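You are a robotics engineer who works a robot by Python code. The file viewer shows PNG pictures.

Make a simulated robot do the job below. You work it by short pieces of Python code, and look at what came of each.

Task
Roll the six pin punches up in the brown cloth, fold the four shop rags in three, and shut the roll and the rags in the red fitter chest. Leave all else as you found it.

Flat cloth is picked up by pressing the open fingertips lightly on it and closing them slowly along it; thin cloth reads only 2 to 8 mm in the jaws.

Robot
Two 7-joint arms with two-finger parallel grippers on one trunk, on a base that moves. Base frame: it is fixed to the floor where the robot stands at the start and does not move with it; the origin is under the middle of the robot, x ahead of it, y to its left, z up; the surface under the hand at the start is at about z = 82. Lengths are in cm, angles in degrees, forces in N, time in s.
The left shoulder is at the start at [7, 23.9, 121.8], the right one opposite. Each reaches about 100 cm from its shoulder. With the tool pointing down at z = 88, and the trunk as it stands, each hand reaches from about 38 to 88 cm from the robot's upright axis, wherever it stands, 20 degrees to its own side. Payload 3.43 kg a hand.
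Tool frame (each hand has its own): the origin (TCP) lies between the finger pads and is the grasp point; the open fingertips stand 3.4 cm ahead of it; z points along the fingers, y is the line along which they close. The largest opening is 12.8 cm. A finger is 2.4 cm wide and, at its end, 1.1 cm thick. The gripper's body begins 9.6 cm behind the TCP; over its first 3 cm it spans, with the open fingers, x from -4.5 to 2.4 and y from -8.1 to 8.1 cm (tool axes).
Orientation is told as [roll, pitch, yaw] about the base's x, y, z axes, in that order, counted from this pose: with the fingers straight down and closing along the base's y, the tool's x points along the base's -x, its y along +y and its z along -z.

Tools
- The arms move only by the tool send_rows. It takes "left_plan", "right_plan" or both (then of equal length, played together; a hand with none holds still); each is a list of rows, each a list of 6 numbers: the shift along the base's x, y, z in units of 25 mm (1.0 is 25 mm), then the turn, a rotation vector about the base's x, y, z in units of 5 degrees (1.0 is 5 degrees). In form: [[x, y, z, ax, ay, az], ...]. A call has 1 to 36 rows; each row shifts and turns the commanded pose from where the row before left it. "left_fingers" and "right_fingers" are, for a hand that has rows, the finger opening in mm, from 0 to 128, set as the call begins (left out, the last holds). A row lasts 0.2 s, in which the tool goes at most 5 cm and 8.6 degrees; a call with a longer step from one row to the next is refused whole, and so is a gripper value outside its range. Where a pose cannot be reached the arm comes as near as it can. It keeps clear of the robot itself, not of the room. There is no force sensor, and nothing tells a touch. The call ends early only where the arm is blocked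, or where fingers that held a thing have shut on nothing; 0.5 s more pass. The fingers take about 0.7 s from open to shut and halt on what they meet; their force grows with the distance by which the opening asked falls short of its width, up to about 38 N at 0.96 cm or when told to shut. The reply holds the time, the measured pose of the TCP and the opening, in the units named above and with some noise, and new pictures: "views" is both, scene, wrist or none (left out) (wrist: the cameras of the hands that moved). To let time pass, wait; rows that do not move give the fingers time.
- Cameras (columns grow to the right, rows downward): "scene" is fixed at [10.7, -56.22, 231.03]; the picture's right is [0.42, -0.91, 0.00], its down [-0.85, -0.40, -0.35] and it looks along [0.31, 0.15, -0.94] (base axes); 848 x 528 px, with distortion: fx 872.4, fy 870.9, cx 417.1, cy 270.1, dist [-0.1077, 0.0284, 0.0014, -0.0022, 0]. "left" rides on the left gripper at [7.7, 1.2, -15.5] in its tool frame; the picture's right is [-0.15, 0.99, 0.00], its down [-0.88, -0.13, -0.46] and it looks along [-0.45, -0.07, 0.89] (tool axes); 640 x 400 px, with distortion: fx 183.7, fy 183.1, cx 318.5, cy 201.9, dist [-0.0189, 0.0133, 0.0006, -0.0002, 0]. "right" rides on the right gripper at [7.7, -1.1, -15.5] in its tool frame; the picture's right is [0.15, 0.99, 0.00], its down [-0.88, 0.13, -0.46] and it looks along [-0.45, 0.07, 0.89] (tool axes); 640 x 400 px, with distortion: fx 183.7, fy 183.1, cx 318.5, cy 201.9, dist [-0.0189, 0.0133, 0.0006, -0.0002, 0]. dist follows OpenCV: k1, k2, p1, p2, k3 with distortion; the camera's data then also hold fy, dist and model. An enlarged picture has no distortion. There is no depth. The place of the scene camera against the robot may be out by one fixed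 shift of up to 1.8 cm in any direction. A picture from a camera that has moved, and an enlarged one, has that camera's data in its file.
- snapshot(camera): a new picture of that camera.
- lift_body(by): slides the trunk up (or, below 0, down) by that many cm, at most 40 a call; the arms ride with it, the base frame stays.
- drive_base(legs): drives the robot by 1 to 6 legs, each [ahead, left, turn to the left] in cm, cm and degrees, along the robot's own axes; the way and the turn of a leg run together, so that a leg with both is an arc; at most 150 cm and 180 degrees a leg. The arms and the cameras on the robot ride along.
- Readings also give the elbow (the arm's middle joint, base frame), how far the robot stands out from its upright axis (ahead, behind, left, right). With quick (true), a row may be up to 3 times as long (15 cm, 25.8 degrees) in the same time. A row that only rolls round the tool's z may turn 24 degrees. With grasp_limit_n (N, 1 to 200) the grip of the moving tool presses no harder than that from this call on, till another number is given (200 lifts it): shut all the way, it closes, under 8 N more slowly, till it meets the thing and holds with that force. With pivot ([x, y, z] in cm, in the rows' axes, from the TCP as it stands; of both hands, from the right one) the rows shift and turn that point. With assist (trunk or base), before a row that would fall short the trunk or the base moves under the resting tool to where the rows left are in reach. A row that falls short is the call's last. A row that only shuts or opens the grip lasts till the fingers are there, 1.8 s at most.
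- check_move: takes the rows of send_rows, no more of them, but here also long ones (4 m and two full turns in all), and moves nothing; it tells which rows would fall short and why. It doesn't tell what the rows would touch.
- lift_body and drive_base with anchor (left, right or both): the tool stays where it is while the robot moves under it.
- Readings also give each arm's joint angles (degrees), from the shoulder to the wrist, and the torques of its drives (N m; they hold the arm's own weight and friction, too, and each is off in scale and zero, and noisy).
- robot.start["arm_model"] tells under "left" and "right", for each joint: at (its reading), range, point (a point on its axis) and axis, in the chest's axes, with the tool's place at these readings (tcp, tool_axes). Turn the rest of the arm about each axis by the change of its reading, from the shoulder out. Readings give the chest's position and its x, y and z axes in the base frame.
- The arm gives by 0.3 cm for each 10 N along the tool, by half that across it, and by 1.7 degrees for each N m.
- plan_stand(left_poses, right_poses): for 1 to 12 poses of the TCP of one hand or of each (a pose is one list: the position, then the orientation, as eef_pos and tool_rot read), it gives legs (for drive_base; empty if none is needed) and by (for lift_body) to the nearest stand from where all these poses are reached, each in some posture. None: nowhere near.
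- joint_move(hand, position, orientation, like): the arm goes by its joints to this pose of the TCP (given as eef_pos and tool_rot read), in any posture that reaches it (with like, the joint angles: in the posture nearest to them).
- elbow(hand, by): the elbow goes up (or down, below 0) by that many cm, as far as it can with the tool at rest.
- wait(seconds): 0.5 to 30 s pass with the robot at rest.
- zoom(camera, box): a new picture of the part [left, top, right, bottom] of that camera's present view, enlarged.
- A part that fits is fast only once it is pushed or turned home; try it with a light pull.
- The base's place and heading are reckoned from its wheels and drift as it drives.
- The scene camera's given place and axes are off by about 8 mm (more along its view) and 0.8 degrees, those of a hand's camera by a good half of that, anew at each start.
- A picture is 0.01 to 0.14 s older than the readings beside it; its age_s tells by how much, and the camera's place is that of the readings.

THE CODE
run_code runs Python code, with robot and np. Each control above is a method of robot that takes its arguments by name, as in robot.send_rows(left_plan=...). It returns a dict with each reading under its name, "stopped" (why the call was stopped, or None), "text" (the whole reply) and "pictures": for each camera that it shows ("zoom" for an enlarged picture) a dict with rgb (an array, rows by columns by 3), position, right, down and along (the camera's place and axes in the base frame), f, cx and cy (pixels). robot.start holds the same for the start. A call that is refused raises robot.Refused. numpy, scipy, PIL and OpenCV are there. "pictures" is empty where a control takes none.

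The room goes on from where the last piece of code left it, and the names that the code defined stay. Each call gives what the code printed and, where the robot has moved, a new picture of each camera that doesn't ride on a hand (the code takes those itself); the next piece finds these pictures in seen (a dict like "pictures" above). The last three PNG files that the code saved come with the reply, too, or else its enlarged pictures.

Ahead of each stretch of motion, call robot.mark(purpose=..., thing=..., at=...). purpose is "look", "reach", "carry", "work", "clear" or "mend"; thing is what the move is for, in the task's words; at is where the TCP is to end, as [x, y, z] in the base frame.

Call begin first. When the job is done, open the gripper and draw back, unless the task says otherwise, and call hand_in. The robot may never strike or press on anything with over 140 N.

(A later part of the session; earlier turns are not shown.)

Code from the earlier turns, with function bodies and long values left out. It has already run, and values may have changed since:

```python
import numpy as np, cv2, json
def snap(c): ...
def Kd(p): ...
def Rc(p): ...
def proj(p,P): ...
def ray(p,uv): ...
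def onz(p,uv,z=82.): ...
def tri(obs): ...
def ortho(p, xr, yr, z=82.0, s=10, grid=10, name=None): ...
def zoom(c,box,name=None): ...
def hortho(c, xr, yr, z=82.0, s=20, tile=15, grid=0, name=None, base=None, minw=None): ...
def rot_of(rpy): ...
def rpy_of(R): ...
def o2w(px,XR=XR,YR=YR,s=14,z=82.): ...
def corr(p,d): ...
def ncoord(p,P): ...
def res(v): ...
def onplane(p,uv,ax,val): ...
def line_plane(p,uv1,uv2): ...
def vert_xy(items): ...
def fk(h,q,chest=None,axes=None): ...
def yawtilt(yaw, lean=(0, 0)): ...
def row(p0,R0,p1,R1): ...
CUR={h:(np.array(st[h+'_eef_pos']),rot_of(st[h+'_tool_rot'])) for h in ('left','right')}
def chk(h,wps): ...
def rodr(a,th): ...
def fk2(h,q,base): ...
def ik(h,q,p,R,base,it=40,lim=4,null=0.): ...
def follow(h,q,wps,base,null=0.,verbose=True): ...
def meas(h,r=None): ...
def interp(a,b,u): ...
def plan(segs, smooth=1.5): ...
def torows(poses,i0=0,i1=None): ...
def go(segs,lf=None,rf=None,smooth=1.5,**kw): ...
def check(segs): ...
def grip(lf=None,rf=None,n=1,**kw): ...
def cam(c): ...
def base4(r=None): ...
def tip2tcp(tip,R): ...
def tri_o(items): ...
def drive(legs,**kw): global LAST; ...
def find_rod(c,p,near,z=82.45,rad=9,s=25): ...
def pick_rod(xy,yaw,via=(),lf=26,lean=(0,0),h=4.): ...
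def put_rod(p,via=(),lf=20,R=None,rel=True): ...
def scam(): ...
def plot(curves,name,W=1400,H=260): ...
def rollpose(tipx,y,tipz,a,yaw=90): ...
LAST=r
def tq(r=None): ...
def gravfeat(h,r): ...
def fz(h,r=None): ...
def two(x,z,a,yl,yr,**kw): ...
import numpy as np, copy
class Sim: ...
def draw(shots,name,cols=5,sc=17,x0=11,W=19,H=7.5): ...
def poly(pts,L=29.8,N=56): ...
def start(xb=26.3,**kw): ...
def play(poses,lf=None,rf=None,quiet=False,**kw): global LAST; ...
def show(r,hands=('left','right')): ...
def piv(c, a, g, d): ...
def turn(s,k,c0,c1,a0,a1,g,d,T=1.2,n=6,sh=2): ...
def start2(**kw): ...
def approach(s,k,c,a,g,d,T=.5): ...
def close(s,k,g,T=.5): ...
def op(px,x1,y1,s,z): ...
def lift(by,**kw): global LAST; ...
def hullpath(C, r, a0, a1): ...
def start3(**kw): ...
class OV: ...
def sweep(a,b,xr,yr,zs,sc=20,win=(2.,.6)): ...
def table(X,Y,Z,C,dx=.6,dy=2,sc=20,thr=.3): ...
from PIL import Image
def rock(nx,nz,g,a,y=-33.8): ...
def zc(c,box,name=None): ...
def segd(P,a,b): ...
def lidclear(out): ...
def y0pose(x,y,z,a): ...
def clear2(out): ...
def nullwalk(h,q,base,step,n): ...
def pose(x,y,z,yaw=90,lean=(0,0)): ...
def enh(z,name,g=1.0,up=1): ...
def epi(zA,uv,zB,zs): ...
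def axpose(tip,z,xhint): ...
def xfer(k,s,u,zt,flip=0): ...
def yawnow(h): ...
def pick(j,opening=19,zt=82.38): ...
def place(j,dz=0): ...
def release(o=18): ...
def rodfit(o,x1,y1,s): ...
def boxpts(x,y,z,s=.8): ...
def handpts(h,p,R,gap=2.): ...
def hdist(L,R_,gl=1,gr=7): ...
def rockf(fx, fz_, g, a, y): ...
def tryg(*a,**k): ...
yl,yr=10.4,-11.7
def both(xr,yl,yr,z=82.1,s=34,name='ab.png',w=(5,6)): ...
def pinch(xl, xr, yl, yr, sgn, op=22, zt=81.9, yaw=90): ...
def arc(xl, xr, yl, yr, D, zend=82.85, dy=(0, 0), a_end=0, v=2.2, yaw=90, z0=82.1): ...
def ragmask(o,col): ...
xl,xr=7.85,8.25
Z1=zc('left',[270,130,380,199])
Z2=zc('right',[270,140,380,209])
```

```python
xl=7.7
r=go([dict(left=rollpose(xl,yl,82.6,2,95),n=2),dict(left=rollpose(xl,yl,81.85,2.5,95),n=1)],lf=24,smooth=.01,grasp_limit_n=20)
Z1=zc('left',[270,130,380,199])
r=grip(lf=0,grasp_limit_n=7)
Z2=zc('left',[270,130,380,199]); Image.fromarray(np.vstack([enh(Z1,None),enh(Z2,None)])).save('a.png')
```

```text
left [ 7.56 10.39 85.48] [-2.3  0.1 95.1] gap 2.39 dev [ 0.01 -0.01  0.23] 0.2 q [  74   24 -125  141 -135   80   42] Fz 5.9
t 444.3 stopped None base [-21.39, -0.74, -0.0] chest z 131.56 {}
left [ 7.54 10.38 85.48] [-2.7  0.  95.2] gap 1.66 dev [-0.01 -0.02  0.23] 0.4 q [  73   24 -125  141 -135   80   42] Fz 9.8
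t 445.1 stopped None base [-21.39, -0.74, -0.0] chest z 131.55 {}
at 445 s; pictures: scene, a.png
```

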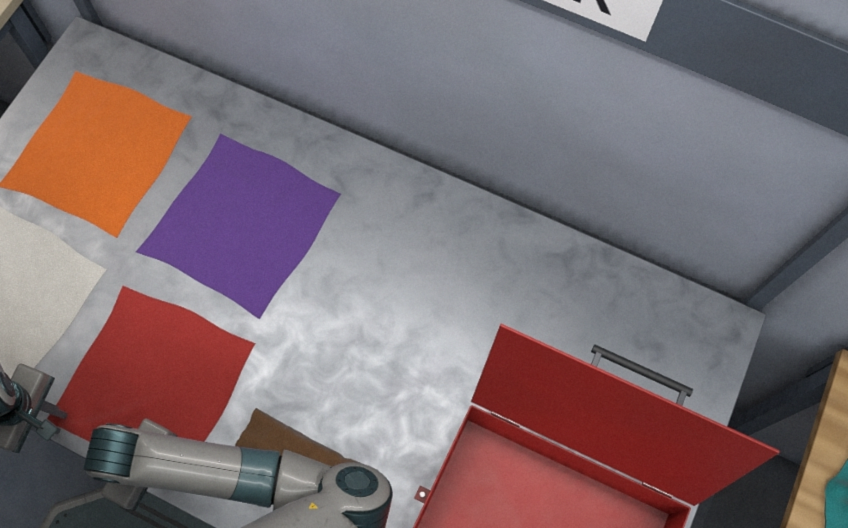

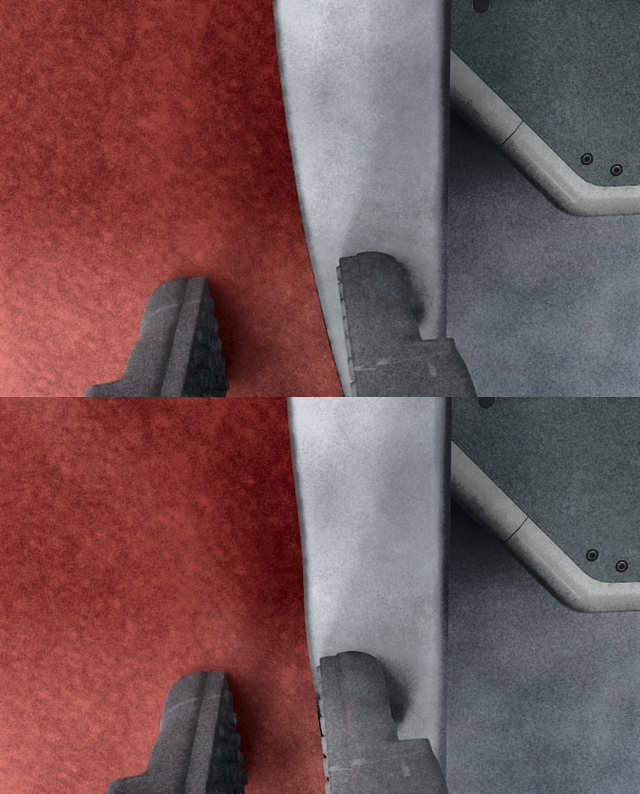

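```python
r=tryg([dict(left=rollpose(xl+.15,yl,82.6,1.2,95),n=1)],smooth=.01)
Z1=zc('left',[270,130,380,199]); enh(Z1,'a.png')
o=hortho('scene',(4,40),(-18,18),z=82.1,s=22,tile=20,grid=2,name='c.png',base=scam())
```

```text
left [ 7.75 10.41 86.11] [-1.2  0.  95.2] gap 0.2 dev [-0.03  0.01  0.11] 0.2 q [  74   24 -124  141 -132   79   41] Fz -0.5
t 446.3 stopped stopped in row 2 (left hand): the held thing left the tool; the commanded pose is now the measured one base [-21.39, -0.74, -0.0] chest z 131.54 {'stopped in row 2 (left hand)': 'the held thing left the tool; the commanded pose is now the measured one'}
stopped: stopped in row 2 (left hand): the held thing left the tool; the commanded pose is now the measured one
at 446 s; pictures: scene, a.png, c.png
```

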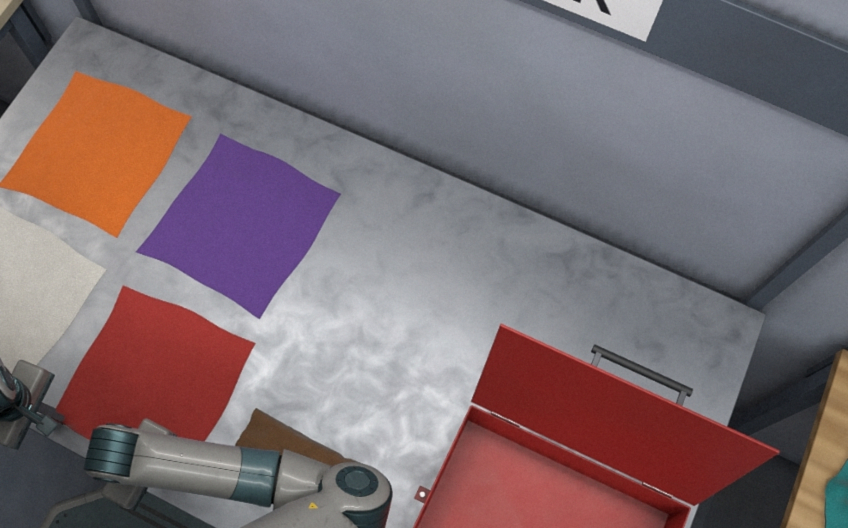

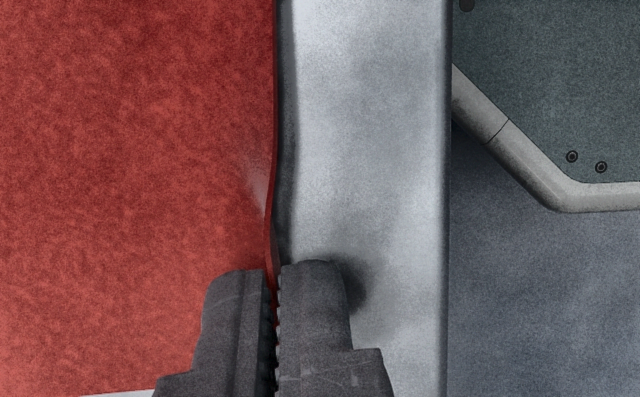

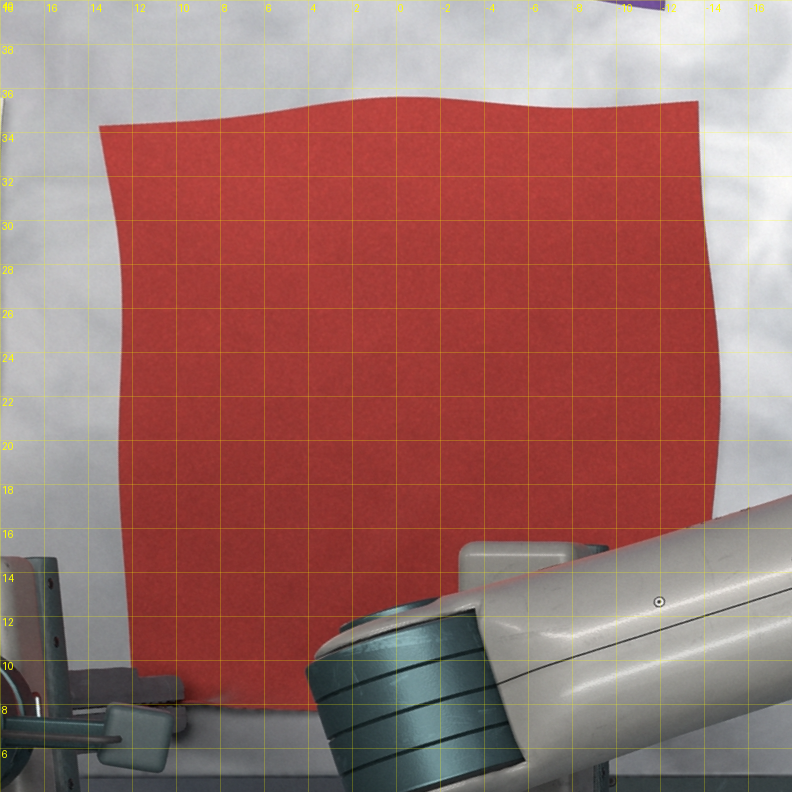

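```python
robot.mark(purpose='work',thing='red shop rag',at=[23.3,-11.3,86.2])
xl,xr=7.85,8.4
r=go(arc(xl,xr,yl,yr,(14.65,14.9),dy=(.4,.4)),grasp_limit_n=15)
o=hortho('scene',(10,40),(-18,18),z=82.2,s=22,tile=20,grid=2,name='c.png',base=scam())
o1,o2=both((12,38),yl,yr,z=82.3,s=26)
```

```text
left [22.49 10.81 86.27] [ 0.1  0.  90.2] gap 0.2 dev [-0.01  0.01  0.02] 0.2 q [  84   28 -122  121 -114   64   10] Fz 1.4
right [ 23.26 -11.24  86.34] [-0.1  0.1 89.8] gap 0.2 dev [-0.04  0.06  0.09] 0.2 q [ 60  32 -90 119  60 -89  -2] Fz 4.0
t 449.2 stopped None base [-21.39, -0.74, -0.0] chest z 131.51 {}
at 449 s; pictures: scene, c.png, ab.png
```

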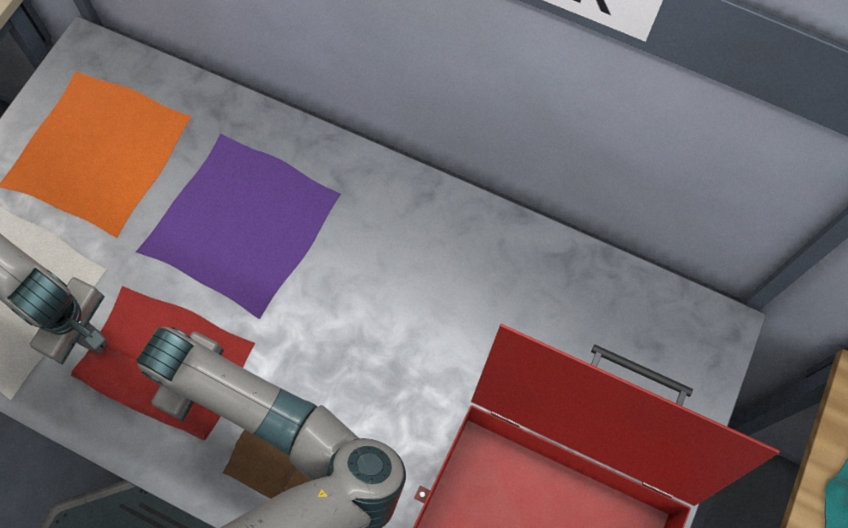

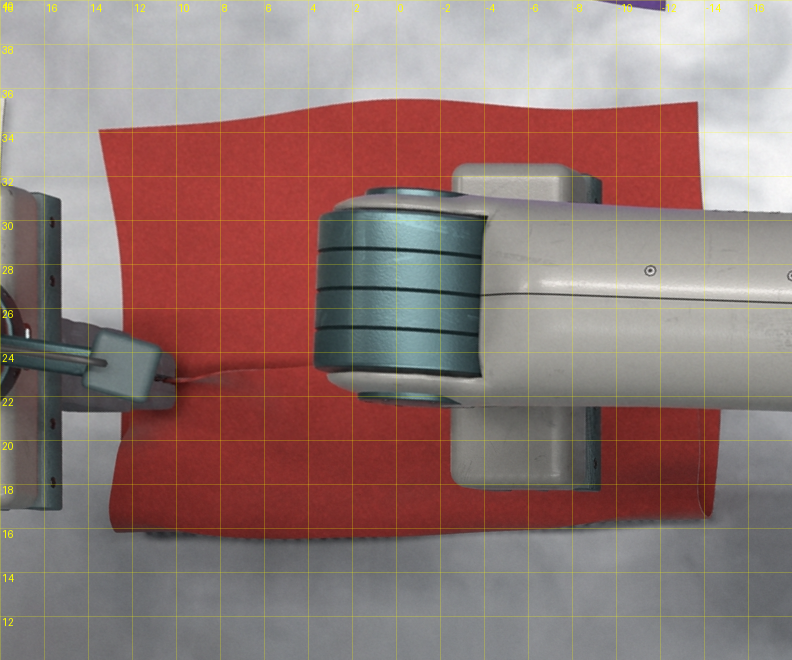

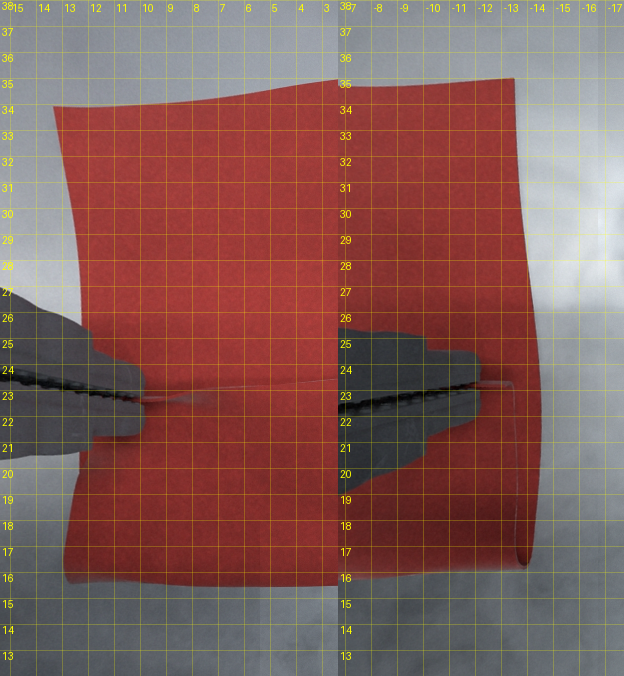

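```python
def letgo(sgn,nxt=None,op=24,z=82.6,d=1.7):
    # open a little, brush the lip on in direction sgn, rise; nxt: further segments
    tl=CUR['left'][0]+3.4*CUR['left'][1][:,2]; tr=CUR['right'][0]+3.4*CUR['right'][1][:,2]
    S=lambda dx,z,v,**k: dict(left=rollpose(tl[0]+sgn*dx,tl[1],z,0),right=rollpose(tr[0]+sgn*dx,tr[1],z,0),v=v,**k)
    go([S(0,z,1,n=2),S(d,z,1.2),S(d+1.2,z+2.2,2.2)]+(nxt or []),lf=op,rf=op,smooth=.8,quiet=True,grasp_limit_n=20)
def pinch(xl,xr,yl,yr,sgn,op=24,zt=81.85,yaw=(90,90),hover=True):
    P=lambda z,a,dx=0: dict(left=rollpose(xl+dx,yl,z,a*sgn,yaw[0]),right=rollpose(xr+dx,yr,z,a*sgn,yaw[1]))
    go(([dict(P(83.4,2.5),v=3)] if hover else [])+[dict(P(zt,2.5),v=1.3)],lf=op,rf=op,smooth=.8,quiet=True)
    r=grip(lf=0,rf=0,grasp_limit_n=7,quiet=True); g0=(r['left_finger_gap'],r['right_finger_gap'])
    try: r=go([dict(P(82.6,1.2,.15*sgn),n=1)],smooth=.01,quiet=True)
    except RuntimeError as e:
        if 'NOT SENT' in str(e): raise
        r=LAST
    print('gaps',g0,'->',r['left_finger_gap'],r['right_finger_gap']); return r
robot.mark(purpose='reach',thing='red shop rag',at=[34,-11.2,85.3])
yl,yr=10.9,-11.2
letgo(1,[dict(left=rollpose(32.3,yl,84.8,-1,93),right=rollpose(33.1,yr,84.8,-1,93),v=3.5)],op=24)
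o1,o2=both((13,38),yl,yr,z=82.15,s=28)
o=hortho('scene',(10,40),(-18,18),z=82.2,s=22,tile=20,grid=2,name='c.png',base=scam())
```

```text
at 452 s; pictures: scene, ab.png, c.png
```

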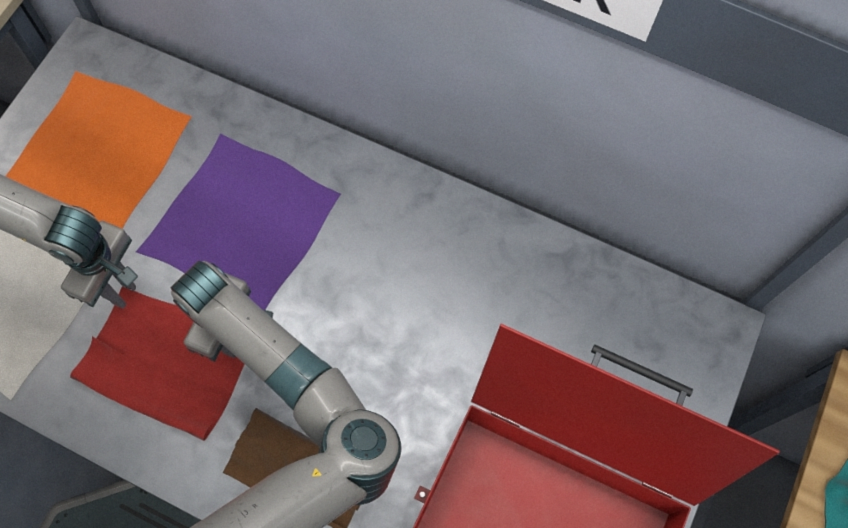

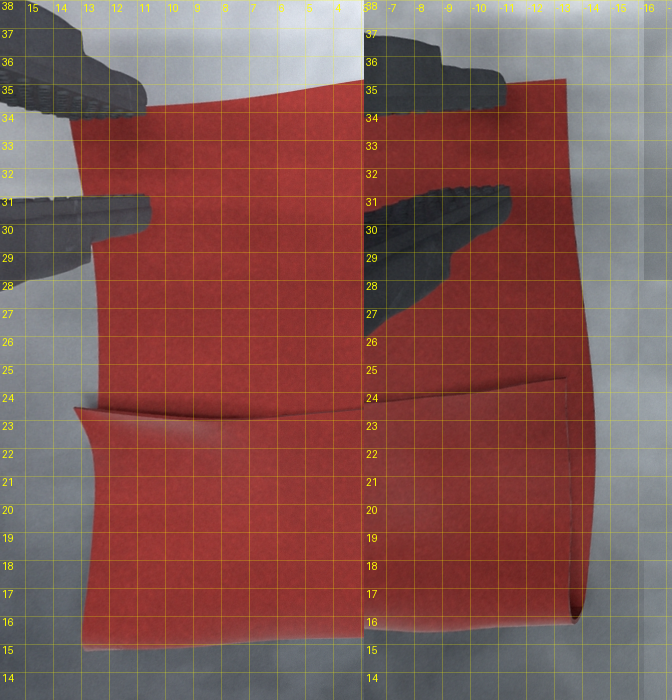

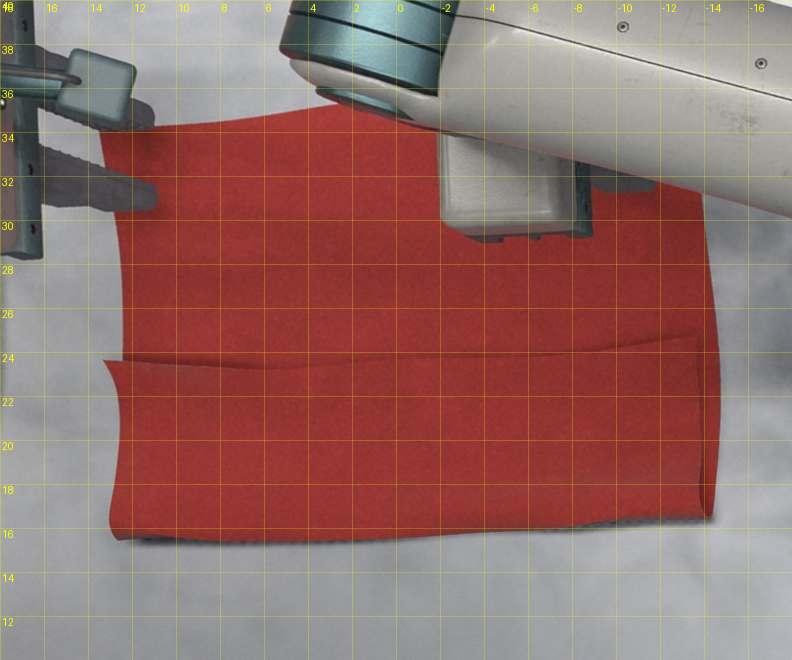

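```python
xl,xr=33.35,34.2
r=pinch(xl,xr,yl,yr,-1,yaw=(93,93),hover=False)
if min(r['left_finger_gap'],r['right_finger_gap'])>.12 and max(r['left_finger_gap'],r['right_finger_gap'])<.7:
    robot.mark(purpose='work',thing='red shop rag',at=[17.8,-11.6,87])
    r=go(arc(xl-.15,xr-.15,yl,yr,(17.0-xl+.15,17.8-xr+.15),zend=83.7,dy=(-.4,-.4),z0=82.6),grasp_limit_n=15)
o=hortho('scene',(10,40),(-18,18),z=82.6,s=22,tile=20,grid=2,name='c.png',base=scam())
o1,o2=both((12,38),yl,yr,z=82.8,s=26)
```

```text
gaps (0.2, 0.41) -> 0.2 0.22
left [16.96 10.48 87.11] [ 0.  -0.1 90.1] gap 0.2 dev [-0.04 -0.02  0.01] 0.1 q [  83   27 -122  130 -120   68   20] Fz 1.3
right [ 17.81 -11.51  87.15] [ 0.2  0.  90.1] gap 0.22 dev [0.01 0.09 0.05] 0.2 q [ 59  33 -92 128  58 -91   5] Fz 2.7
t 459.4 stopped None base [-21.39, -0.74, -0.0] chest z 131.6 {}
at 459 s; pictures: scene, c.png, ab.png
```

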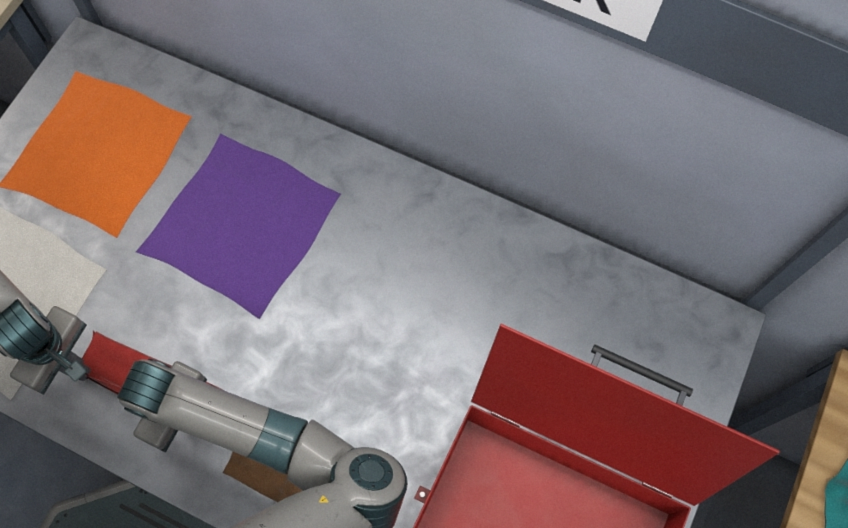

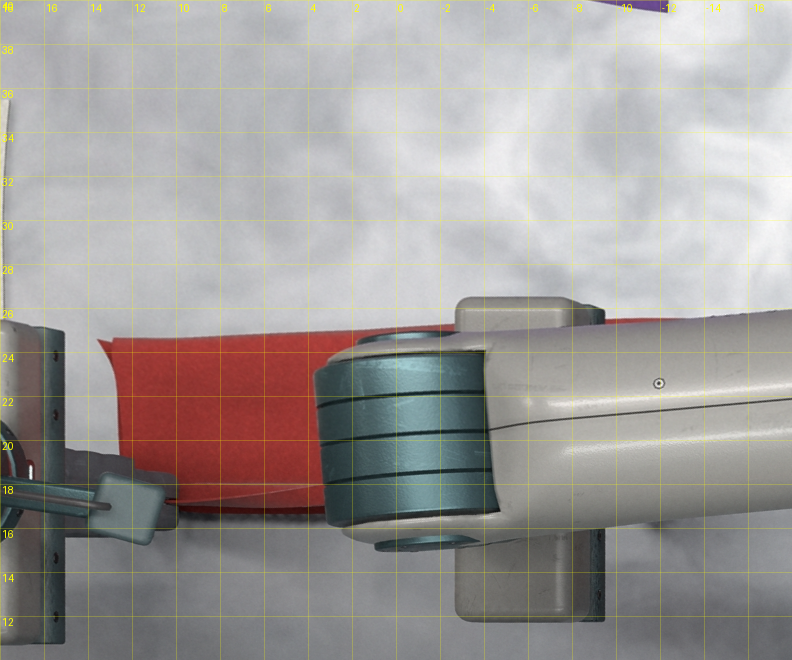

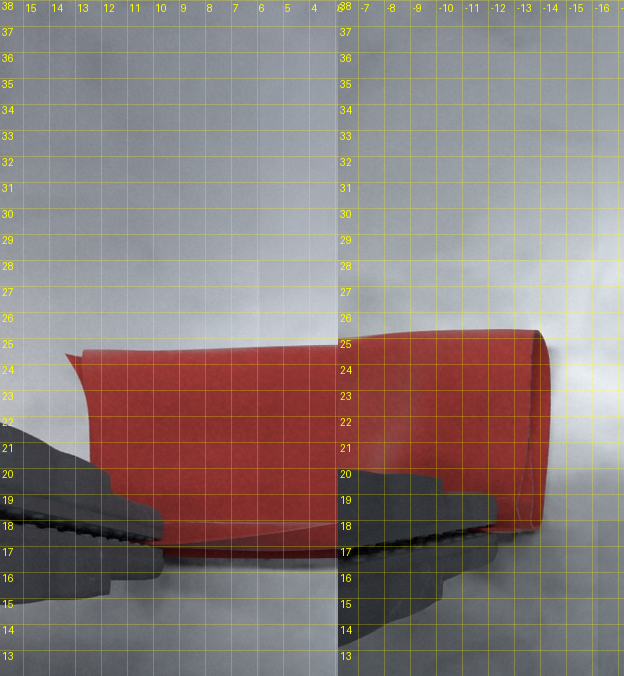

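```python
r=go([dict(left=rollpose(17.8,10.5,83.0,0),right=rollpose(18.6,-11.6,83.0,0),v=.8)],smooth=.5,quiet=True)
robot.mark(purpose='reach',thing='purple shop rag',at=[41,-9.8,85.3])
yl,yr=12.4,-9.8
letgo(-1,[dict(left=rollpose(18,10.8,87.5,0),right=rollpose(18.8,-11.3,87.5,0),v=3.5),dict(left=rollpose(35,12.2,87,0),right=rollpose(34.5,-10,87,0),v=4.5),dict(left=rollpose(42,yl,84.8,1),right=rollpose(41,yr,84.8,1),v=4)],op=24,z=82.9,d=2.2)
o1,o2=both((36,46),yl,yr,z=82.1,s=34)
o=hortho('scene',(10,30),(-18,18),z=82.8,s=26,tile=20,grid=2,name='c.png',base=scam())
Z1=zc('left',[400,0,640,300],'d.png')
```

```text
at 464 s; pictures: scene, ab.png, c.png, d.png
```

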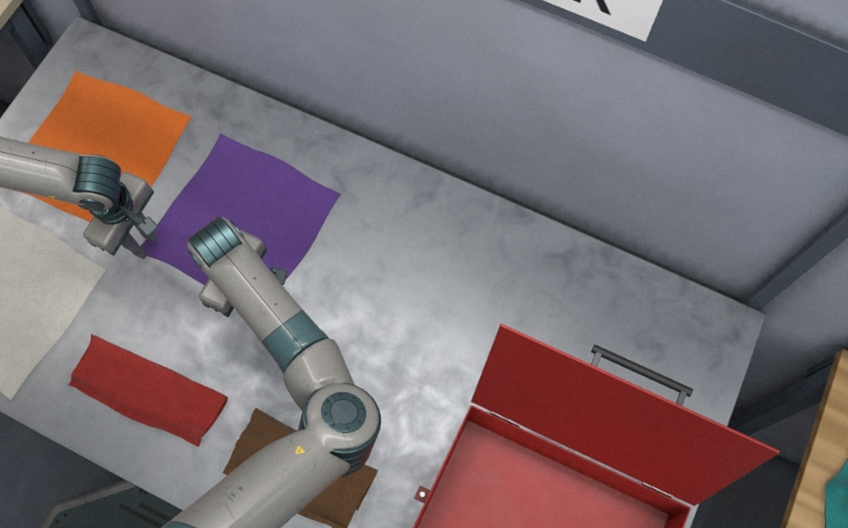

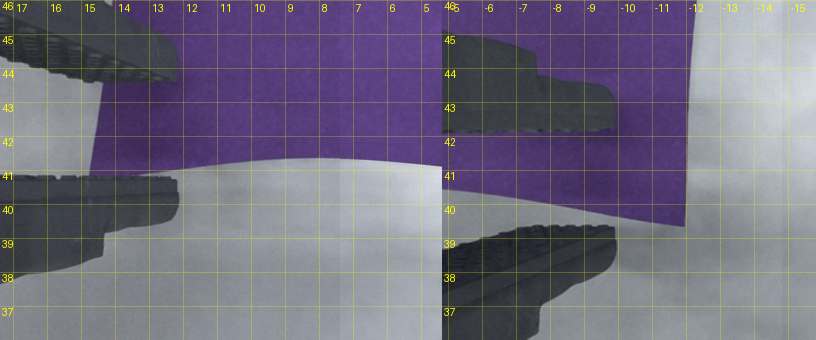

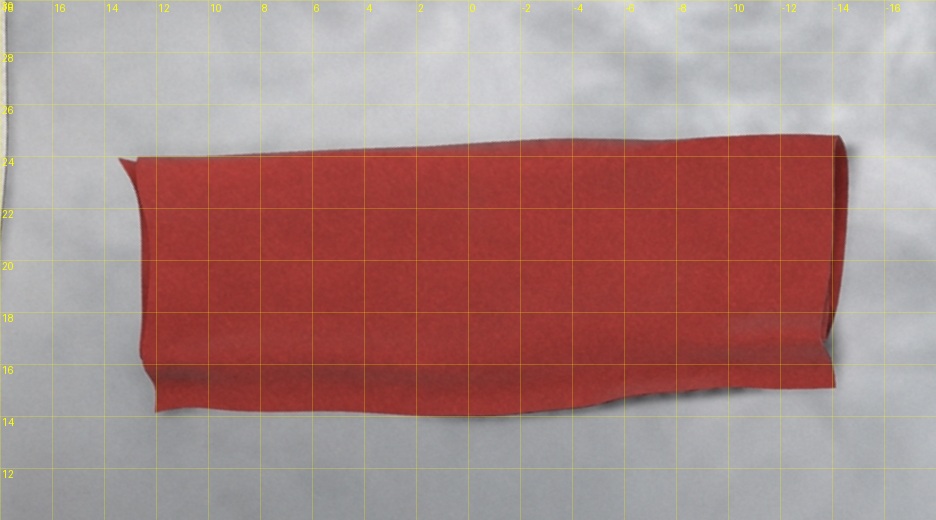

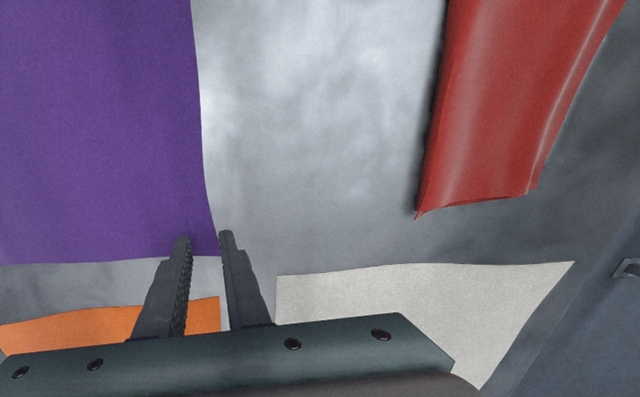

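```python
xl,xr=41.85,40.5
r=pinch(xl,xr,yl,yr,1,yaw=(95,83),hover=False)
if min(r['left_finger_gap'],r['right_finger_gap'])>.12 and max(r['left_finger_gap'],r['right_finger_gap'])<.7:
    robot.mark(purpose='work',thing='purple shop rag',at=[27.2,-10.7,86.2])
    yl,yr=11.5,-10.7
    r=go([dict(left=rollpose(27.2,yl,82.8,0,94),right=rollpose(27.2,yr,82.8,0,87),v=3.2)],smooth=2,grasp_limit_n=15)
o=hortho('scene',(24,62),(-18,18),z=82.1,s=22,tile=20,grid=2,name='c.png',base=scam())
Z1=zc('left',[270,130,380,199]); Z2=zc('right',[270,140,380,209]); Image.fromarray(np.vstack([enh(Z1,None),enh(Z2,None)])).save('a.png')
```

```text
gaps (0.54, 1.44) -> 0.25 0.2
left [27.16 11.48 86.21] [ 0.   0.1 94.1] gap 0.23 dev [-0.04 -0.02  0.01] 0.1 q [  86   28 -122  114 -109   61    6] Fz 0.5
right [ 27.19 -10.63  86.18] [-0.2 -0.1 86.9] gap 0.2 dev [-0.01  0.07 -0.02] 0.2 q [ 62  30 -89 113  62 -87  -4] Fz 1.9
t 470.3 stopped None base [-21.39, -0.74, -0.0] chest z 131.49 {}
at 470 s; pictures: scene, c.png, a.png
```

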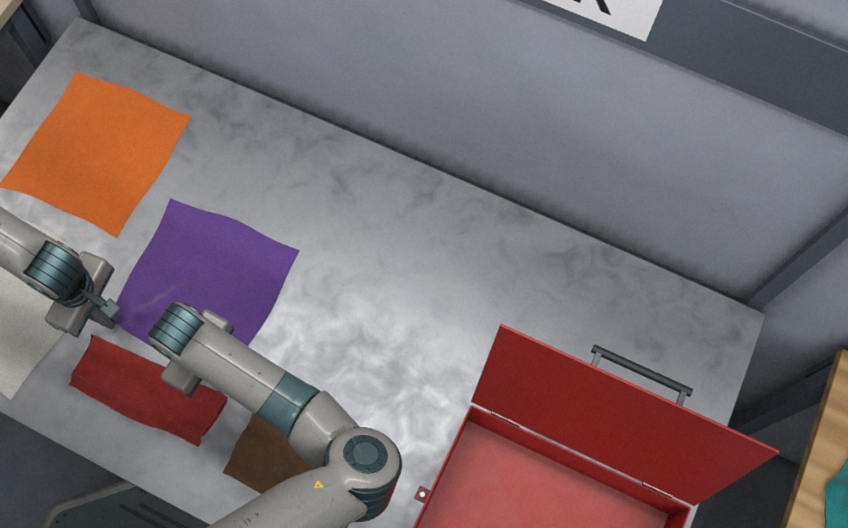

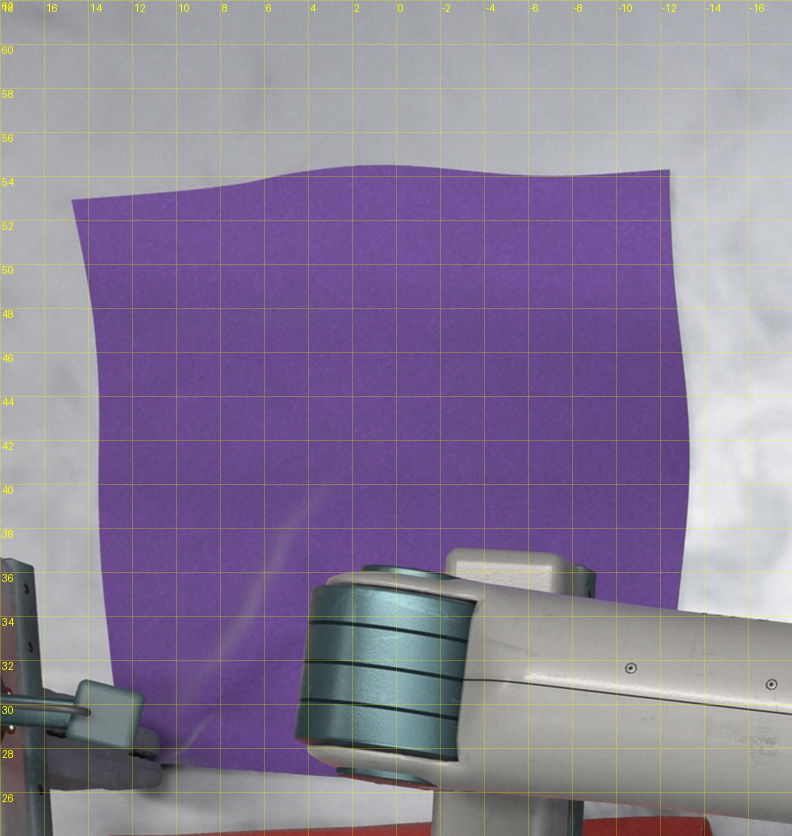

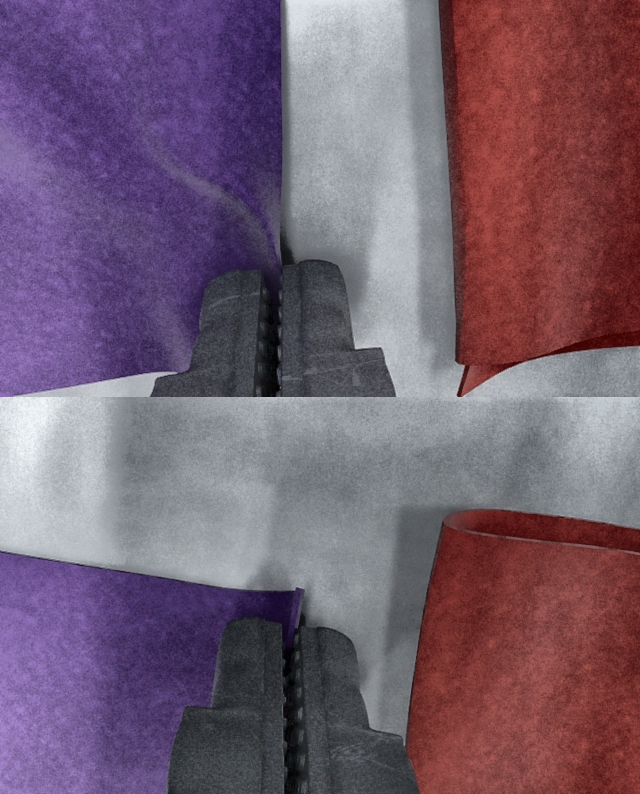

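```python
robot.mark(purpose='work',thing='purple shop rag',at=[42.6,-10.2,86.2])
r=go(arc(27.2,27.2,yl,yr,(13.7,15.4),dy=(.55,.55)),quiet=True)
robot.mark(purpose='reach',thing='purple shop rag',at=[53.3,-10.1,85.3])
yl,yr=12.3,-10.1
letgo(1,[dict(left=rollpose(51.3,yl,84.8,-1,95),right=rollpose(52.3,yr,84.8,-1,93),v=3.5)],op=24,d=1.9)
o1,o2=both((32,58),yl,yr,z=82.1,s=28)
o=hortho('scene',(28,58),(-18,18),z=82.6,s=22,tile=20,grid=2,name='c.png',base=scam())
```

```text
at 476 s; pictures: scene, ab.png, c.png
```

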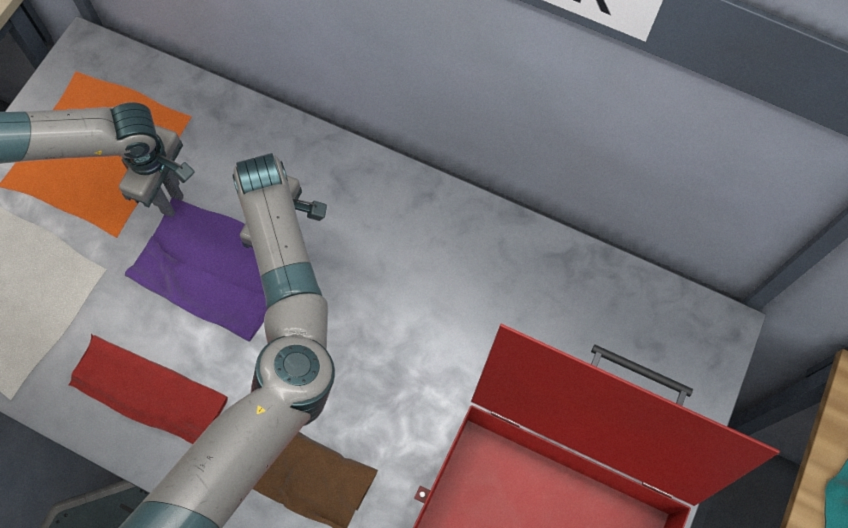

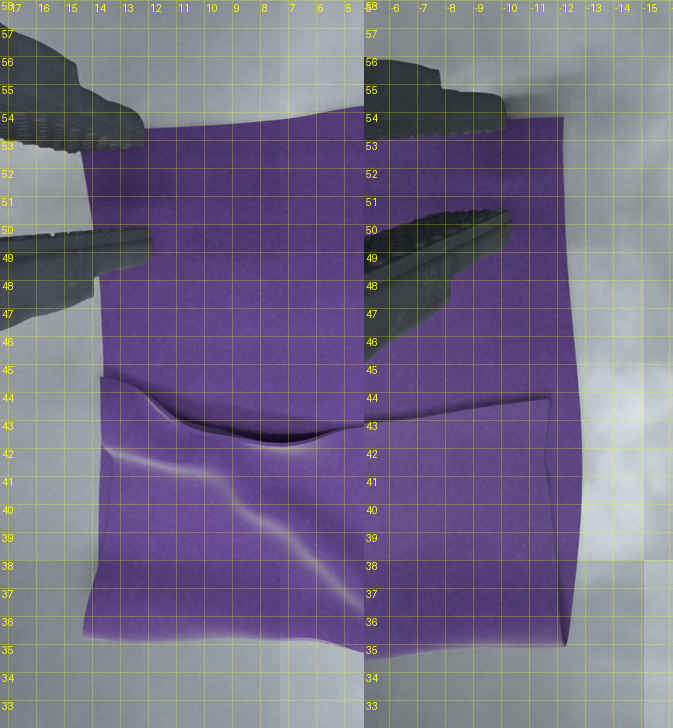

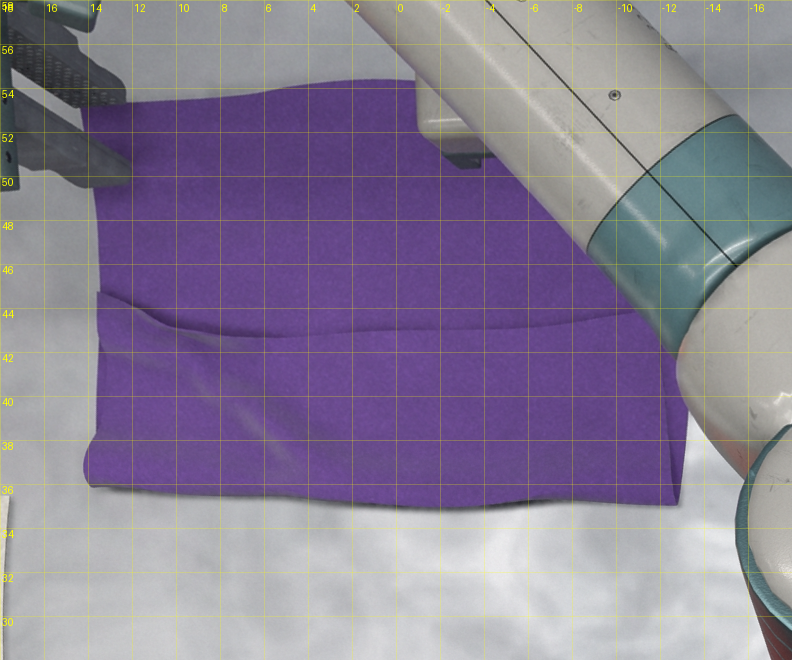

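```python
def edges(col,xr,ys,z=82.7,s=16,w=1.0,base=None,c='scene'):
    o=hortho(c,xr,(min(ys)-3,max(ys)+3),z=z,s=s,tile=24,base=base or scam()); m=ragmask(o,col); out=[]
    for y in ys:
        j=int((max(ys)+3-y)*s); v=m[:,j-int(w*s/2):j+int(w*s/2)].mean(1)>.6; I=np.nonzero(v)[0]
        out.append((round(xr[1]-(I.max()+1)/s,2),round(xr[1]-I.min()/s,2)) if len(I) else None)
    return out
e0=edges('purple',(30,58),[12,6,0,-6,-10]); print(e0)
xl,xr=52.55,52.95
r=pinch(xl,xr,yl,yr,-1,yaw=(94,92),hover=False)
e1=edges('purple',(30,58),[12,6,0,-6,-10]); print(e1)
o=hortho('scene',(28,58),(-18,18),z=82.6,s=22,tile=20,grid=2,name='c.png',base=scam())
Z1=zc('left',[270,130,380,199]); Z2=zc('right',[270,140,380,209]); Image.fromarray(np.vstack([enh(Z1,None),enh(Z2,None)])).save('a.png')
```

```text
[(np.float64(35.88), np.float64(53.25)), (np.float64(35.56), np.float64(53.75)), (np.float64(35.0), np.float64(54.31)), (np.float64(35.25), np.float64(49.25)), (np.float64(35.19), np.float64(44.88))]
gaps (0.22, 1.58) -> 0.25 0.22
[(np.float64(36.62), np.float64(51.25)), (np.float64(36.31), np.float64(53.56)), (np.float64(35.88), np.float64(54.0)), (np.float64(36.19), np.float64(48.94)), (np.float64(36.0), np.float64(44.0))]
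at 481 s; pictures: scene, c.png, a.png
```

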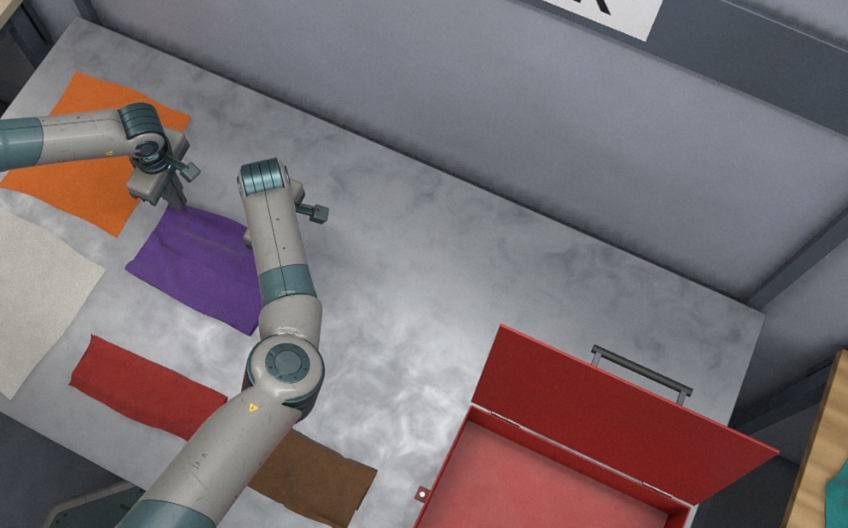

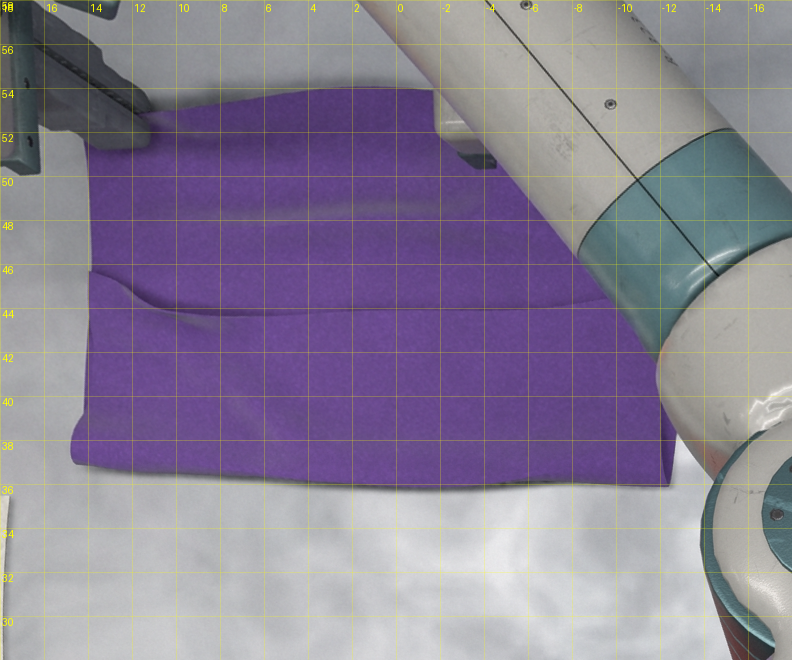

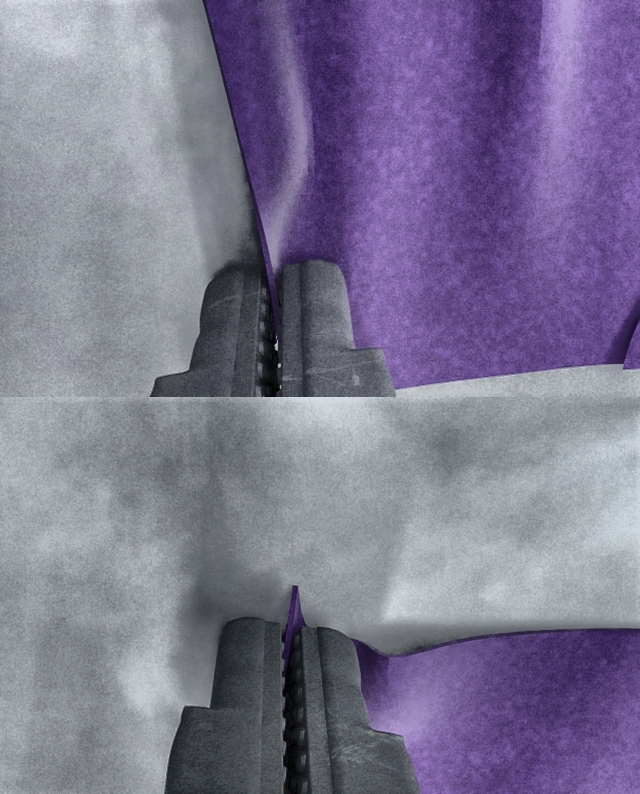

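```python
robot.mark(purpose='work',thing='purple shop rag',at=[38.4,-10.5,86.9])
r=go(arc(xl-.15,xr-.15,yl,yr,(38.8-xl+.15,38.4-xr+.15),zend=83.5,dy=(-.4,-.4),z0=82.6),grasp_limit_n=15,quiet=True)
o1,o2=both((32,50),yl,yr,z=82.9,s=26)
robot.mark(purpose='clear',thing='purple shop rag',at=[24,-10.5,92])
letgo(-1,[dict(left=rollpose(30,12,88,0),right=rollpose(30,-10.4,88,0),v=4),dict(left=rollpose(14,12,88,0),right=rollpose(14,-10.2,88,0),v=4.5)],op=24,z=83.25,d=2.0)
o=hortho('scene',(28,52),(-18,18),z=82.9,s=26,tile=20,grid=2,name='c.png',base=scam())
```

```text
at 487 s; pictures: scene, ab.png, c.png
```

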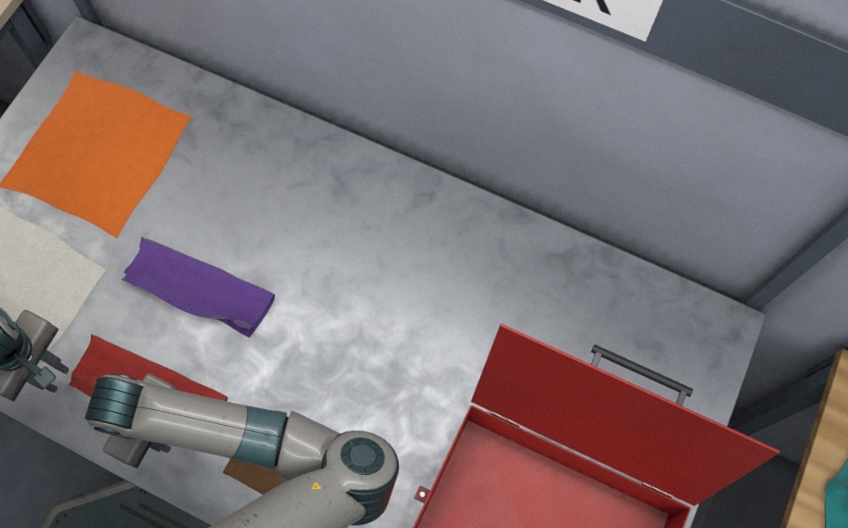

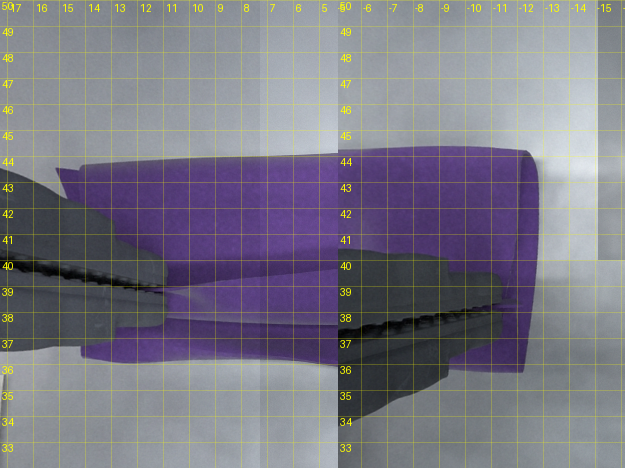

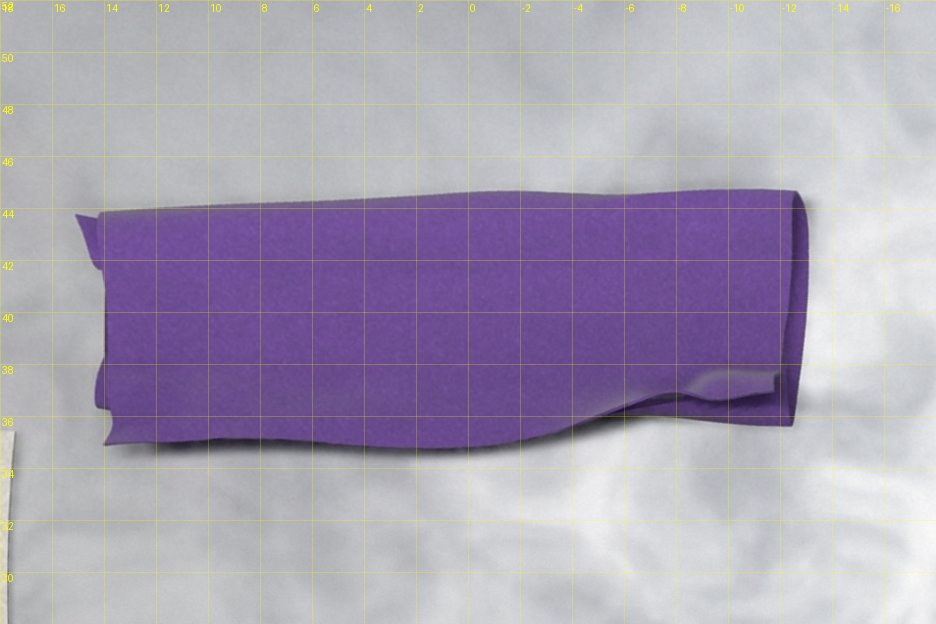

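```python
robot.mark(purpose='reach',thing='white shop rag',at=[8.8,22.2,85.3])
r=drive([[0,33.4,0]])
yl,yr=44.4,22.2
r=go([dict(left=rollpose(11.5,yl,84.8,0),right=rollpose(10.5,yr,84.8,0),v=3)],lf=24,rf=24,quiet=True)
o1,o2=both((4,15),yl,yr)
o=hortho('scene',(4,44),(14,50),z=82.1,s=20,tile=20,grid=2,name='c.png',base=scam())
o=hortho('right',(4,42),(-2,26),z=82.1,s=20,tile=14,grid=2,name='d.png',base=cam('right'))
```

```text
left [13.68 44.88 91.4 ] [ 0.1  0.2 90.5] gap 2.43 dev [0. 0. 0.] 0.0 q [  88   29 -123  139 -118   70   26] Fz 0.7
right [13.77 22.71 91.41] [ 0.   0.1 90.5] gap 2.39 dev [0. 0. 0.] 0.0 q [ 60  30 -91 137  61 -98  15] Fz 2.4
t 489.2 stopped None base [-21.64, 31.77, 0.2] chest z 131.43 {}
at 491 s; pictures: scene, ab.png, c.png, d.png
```

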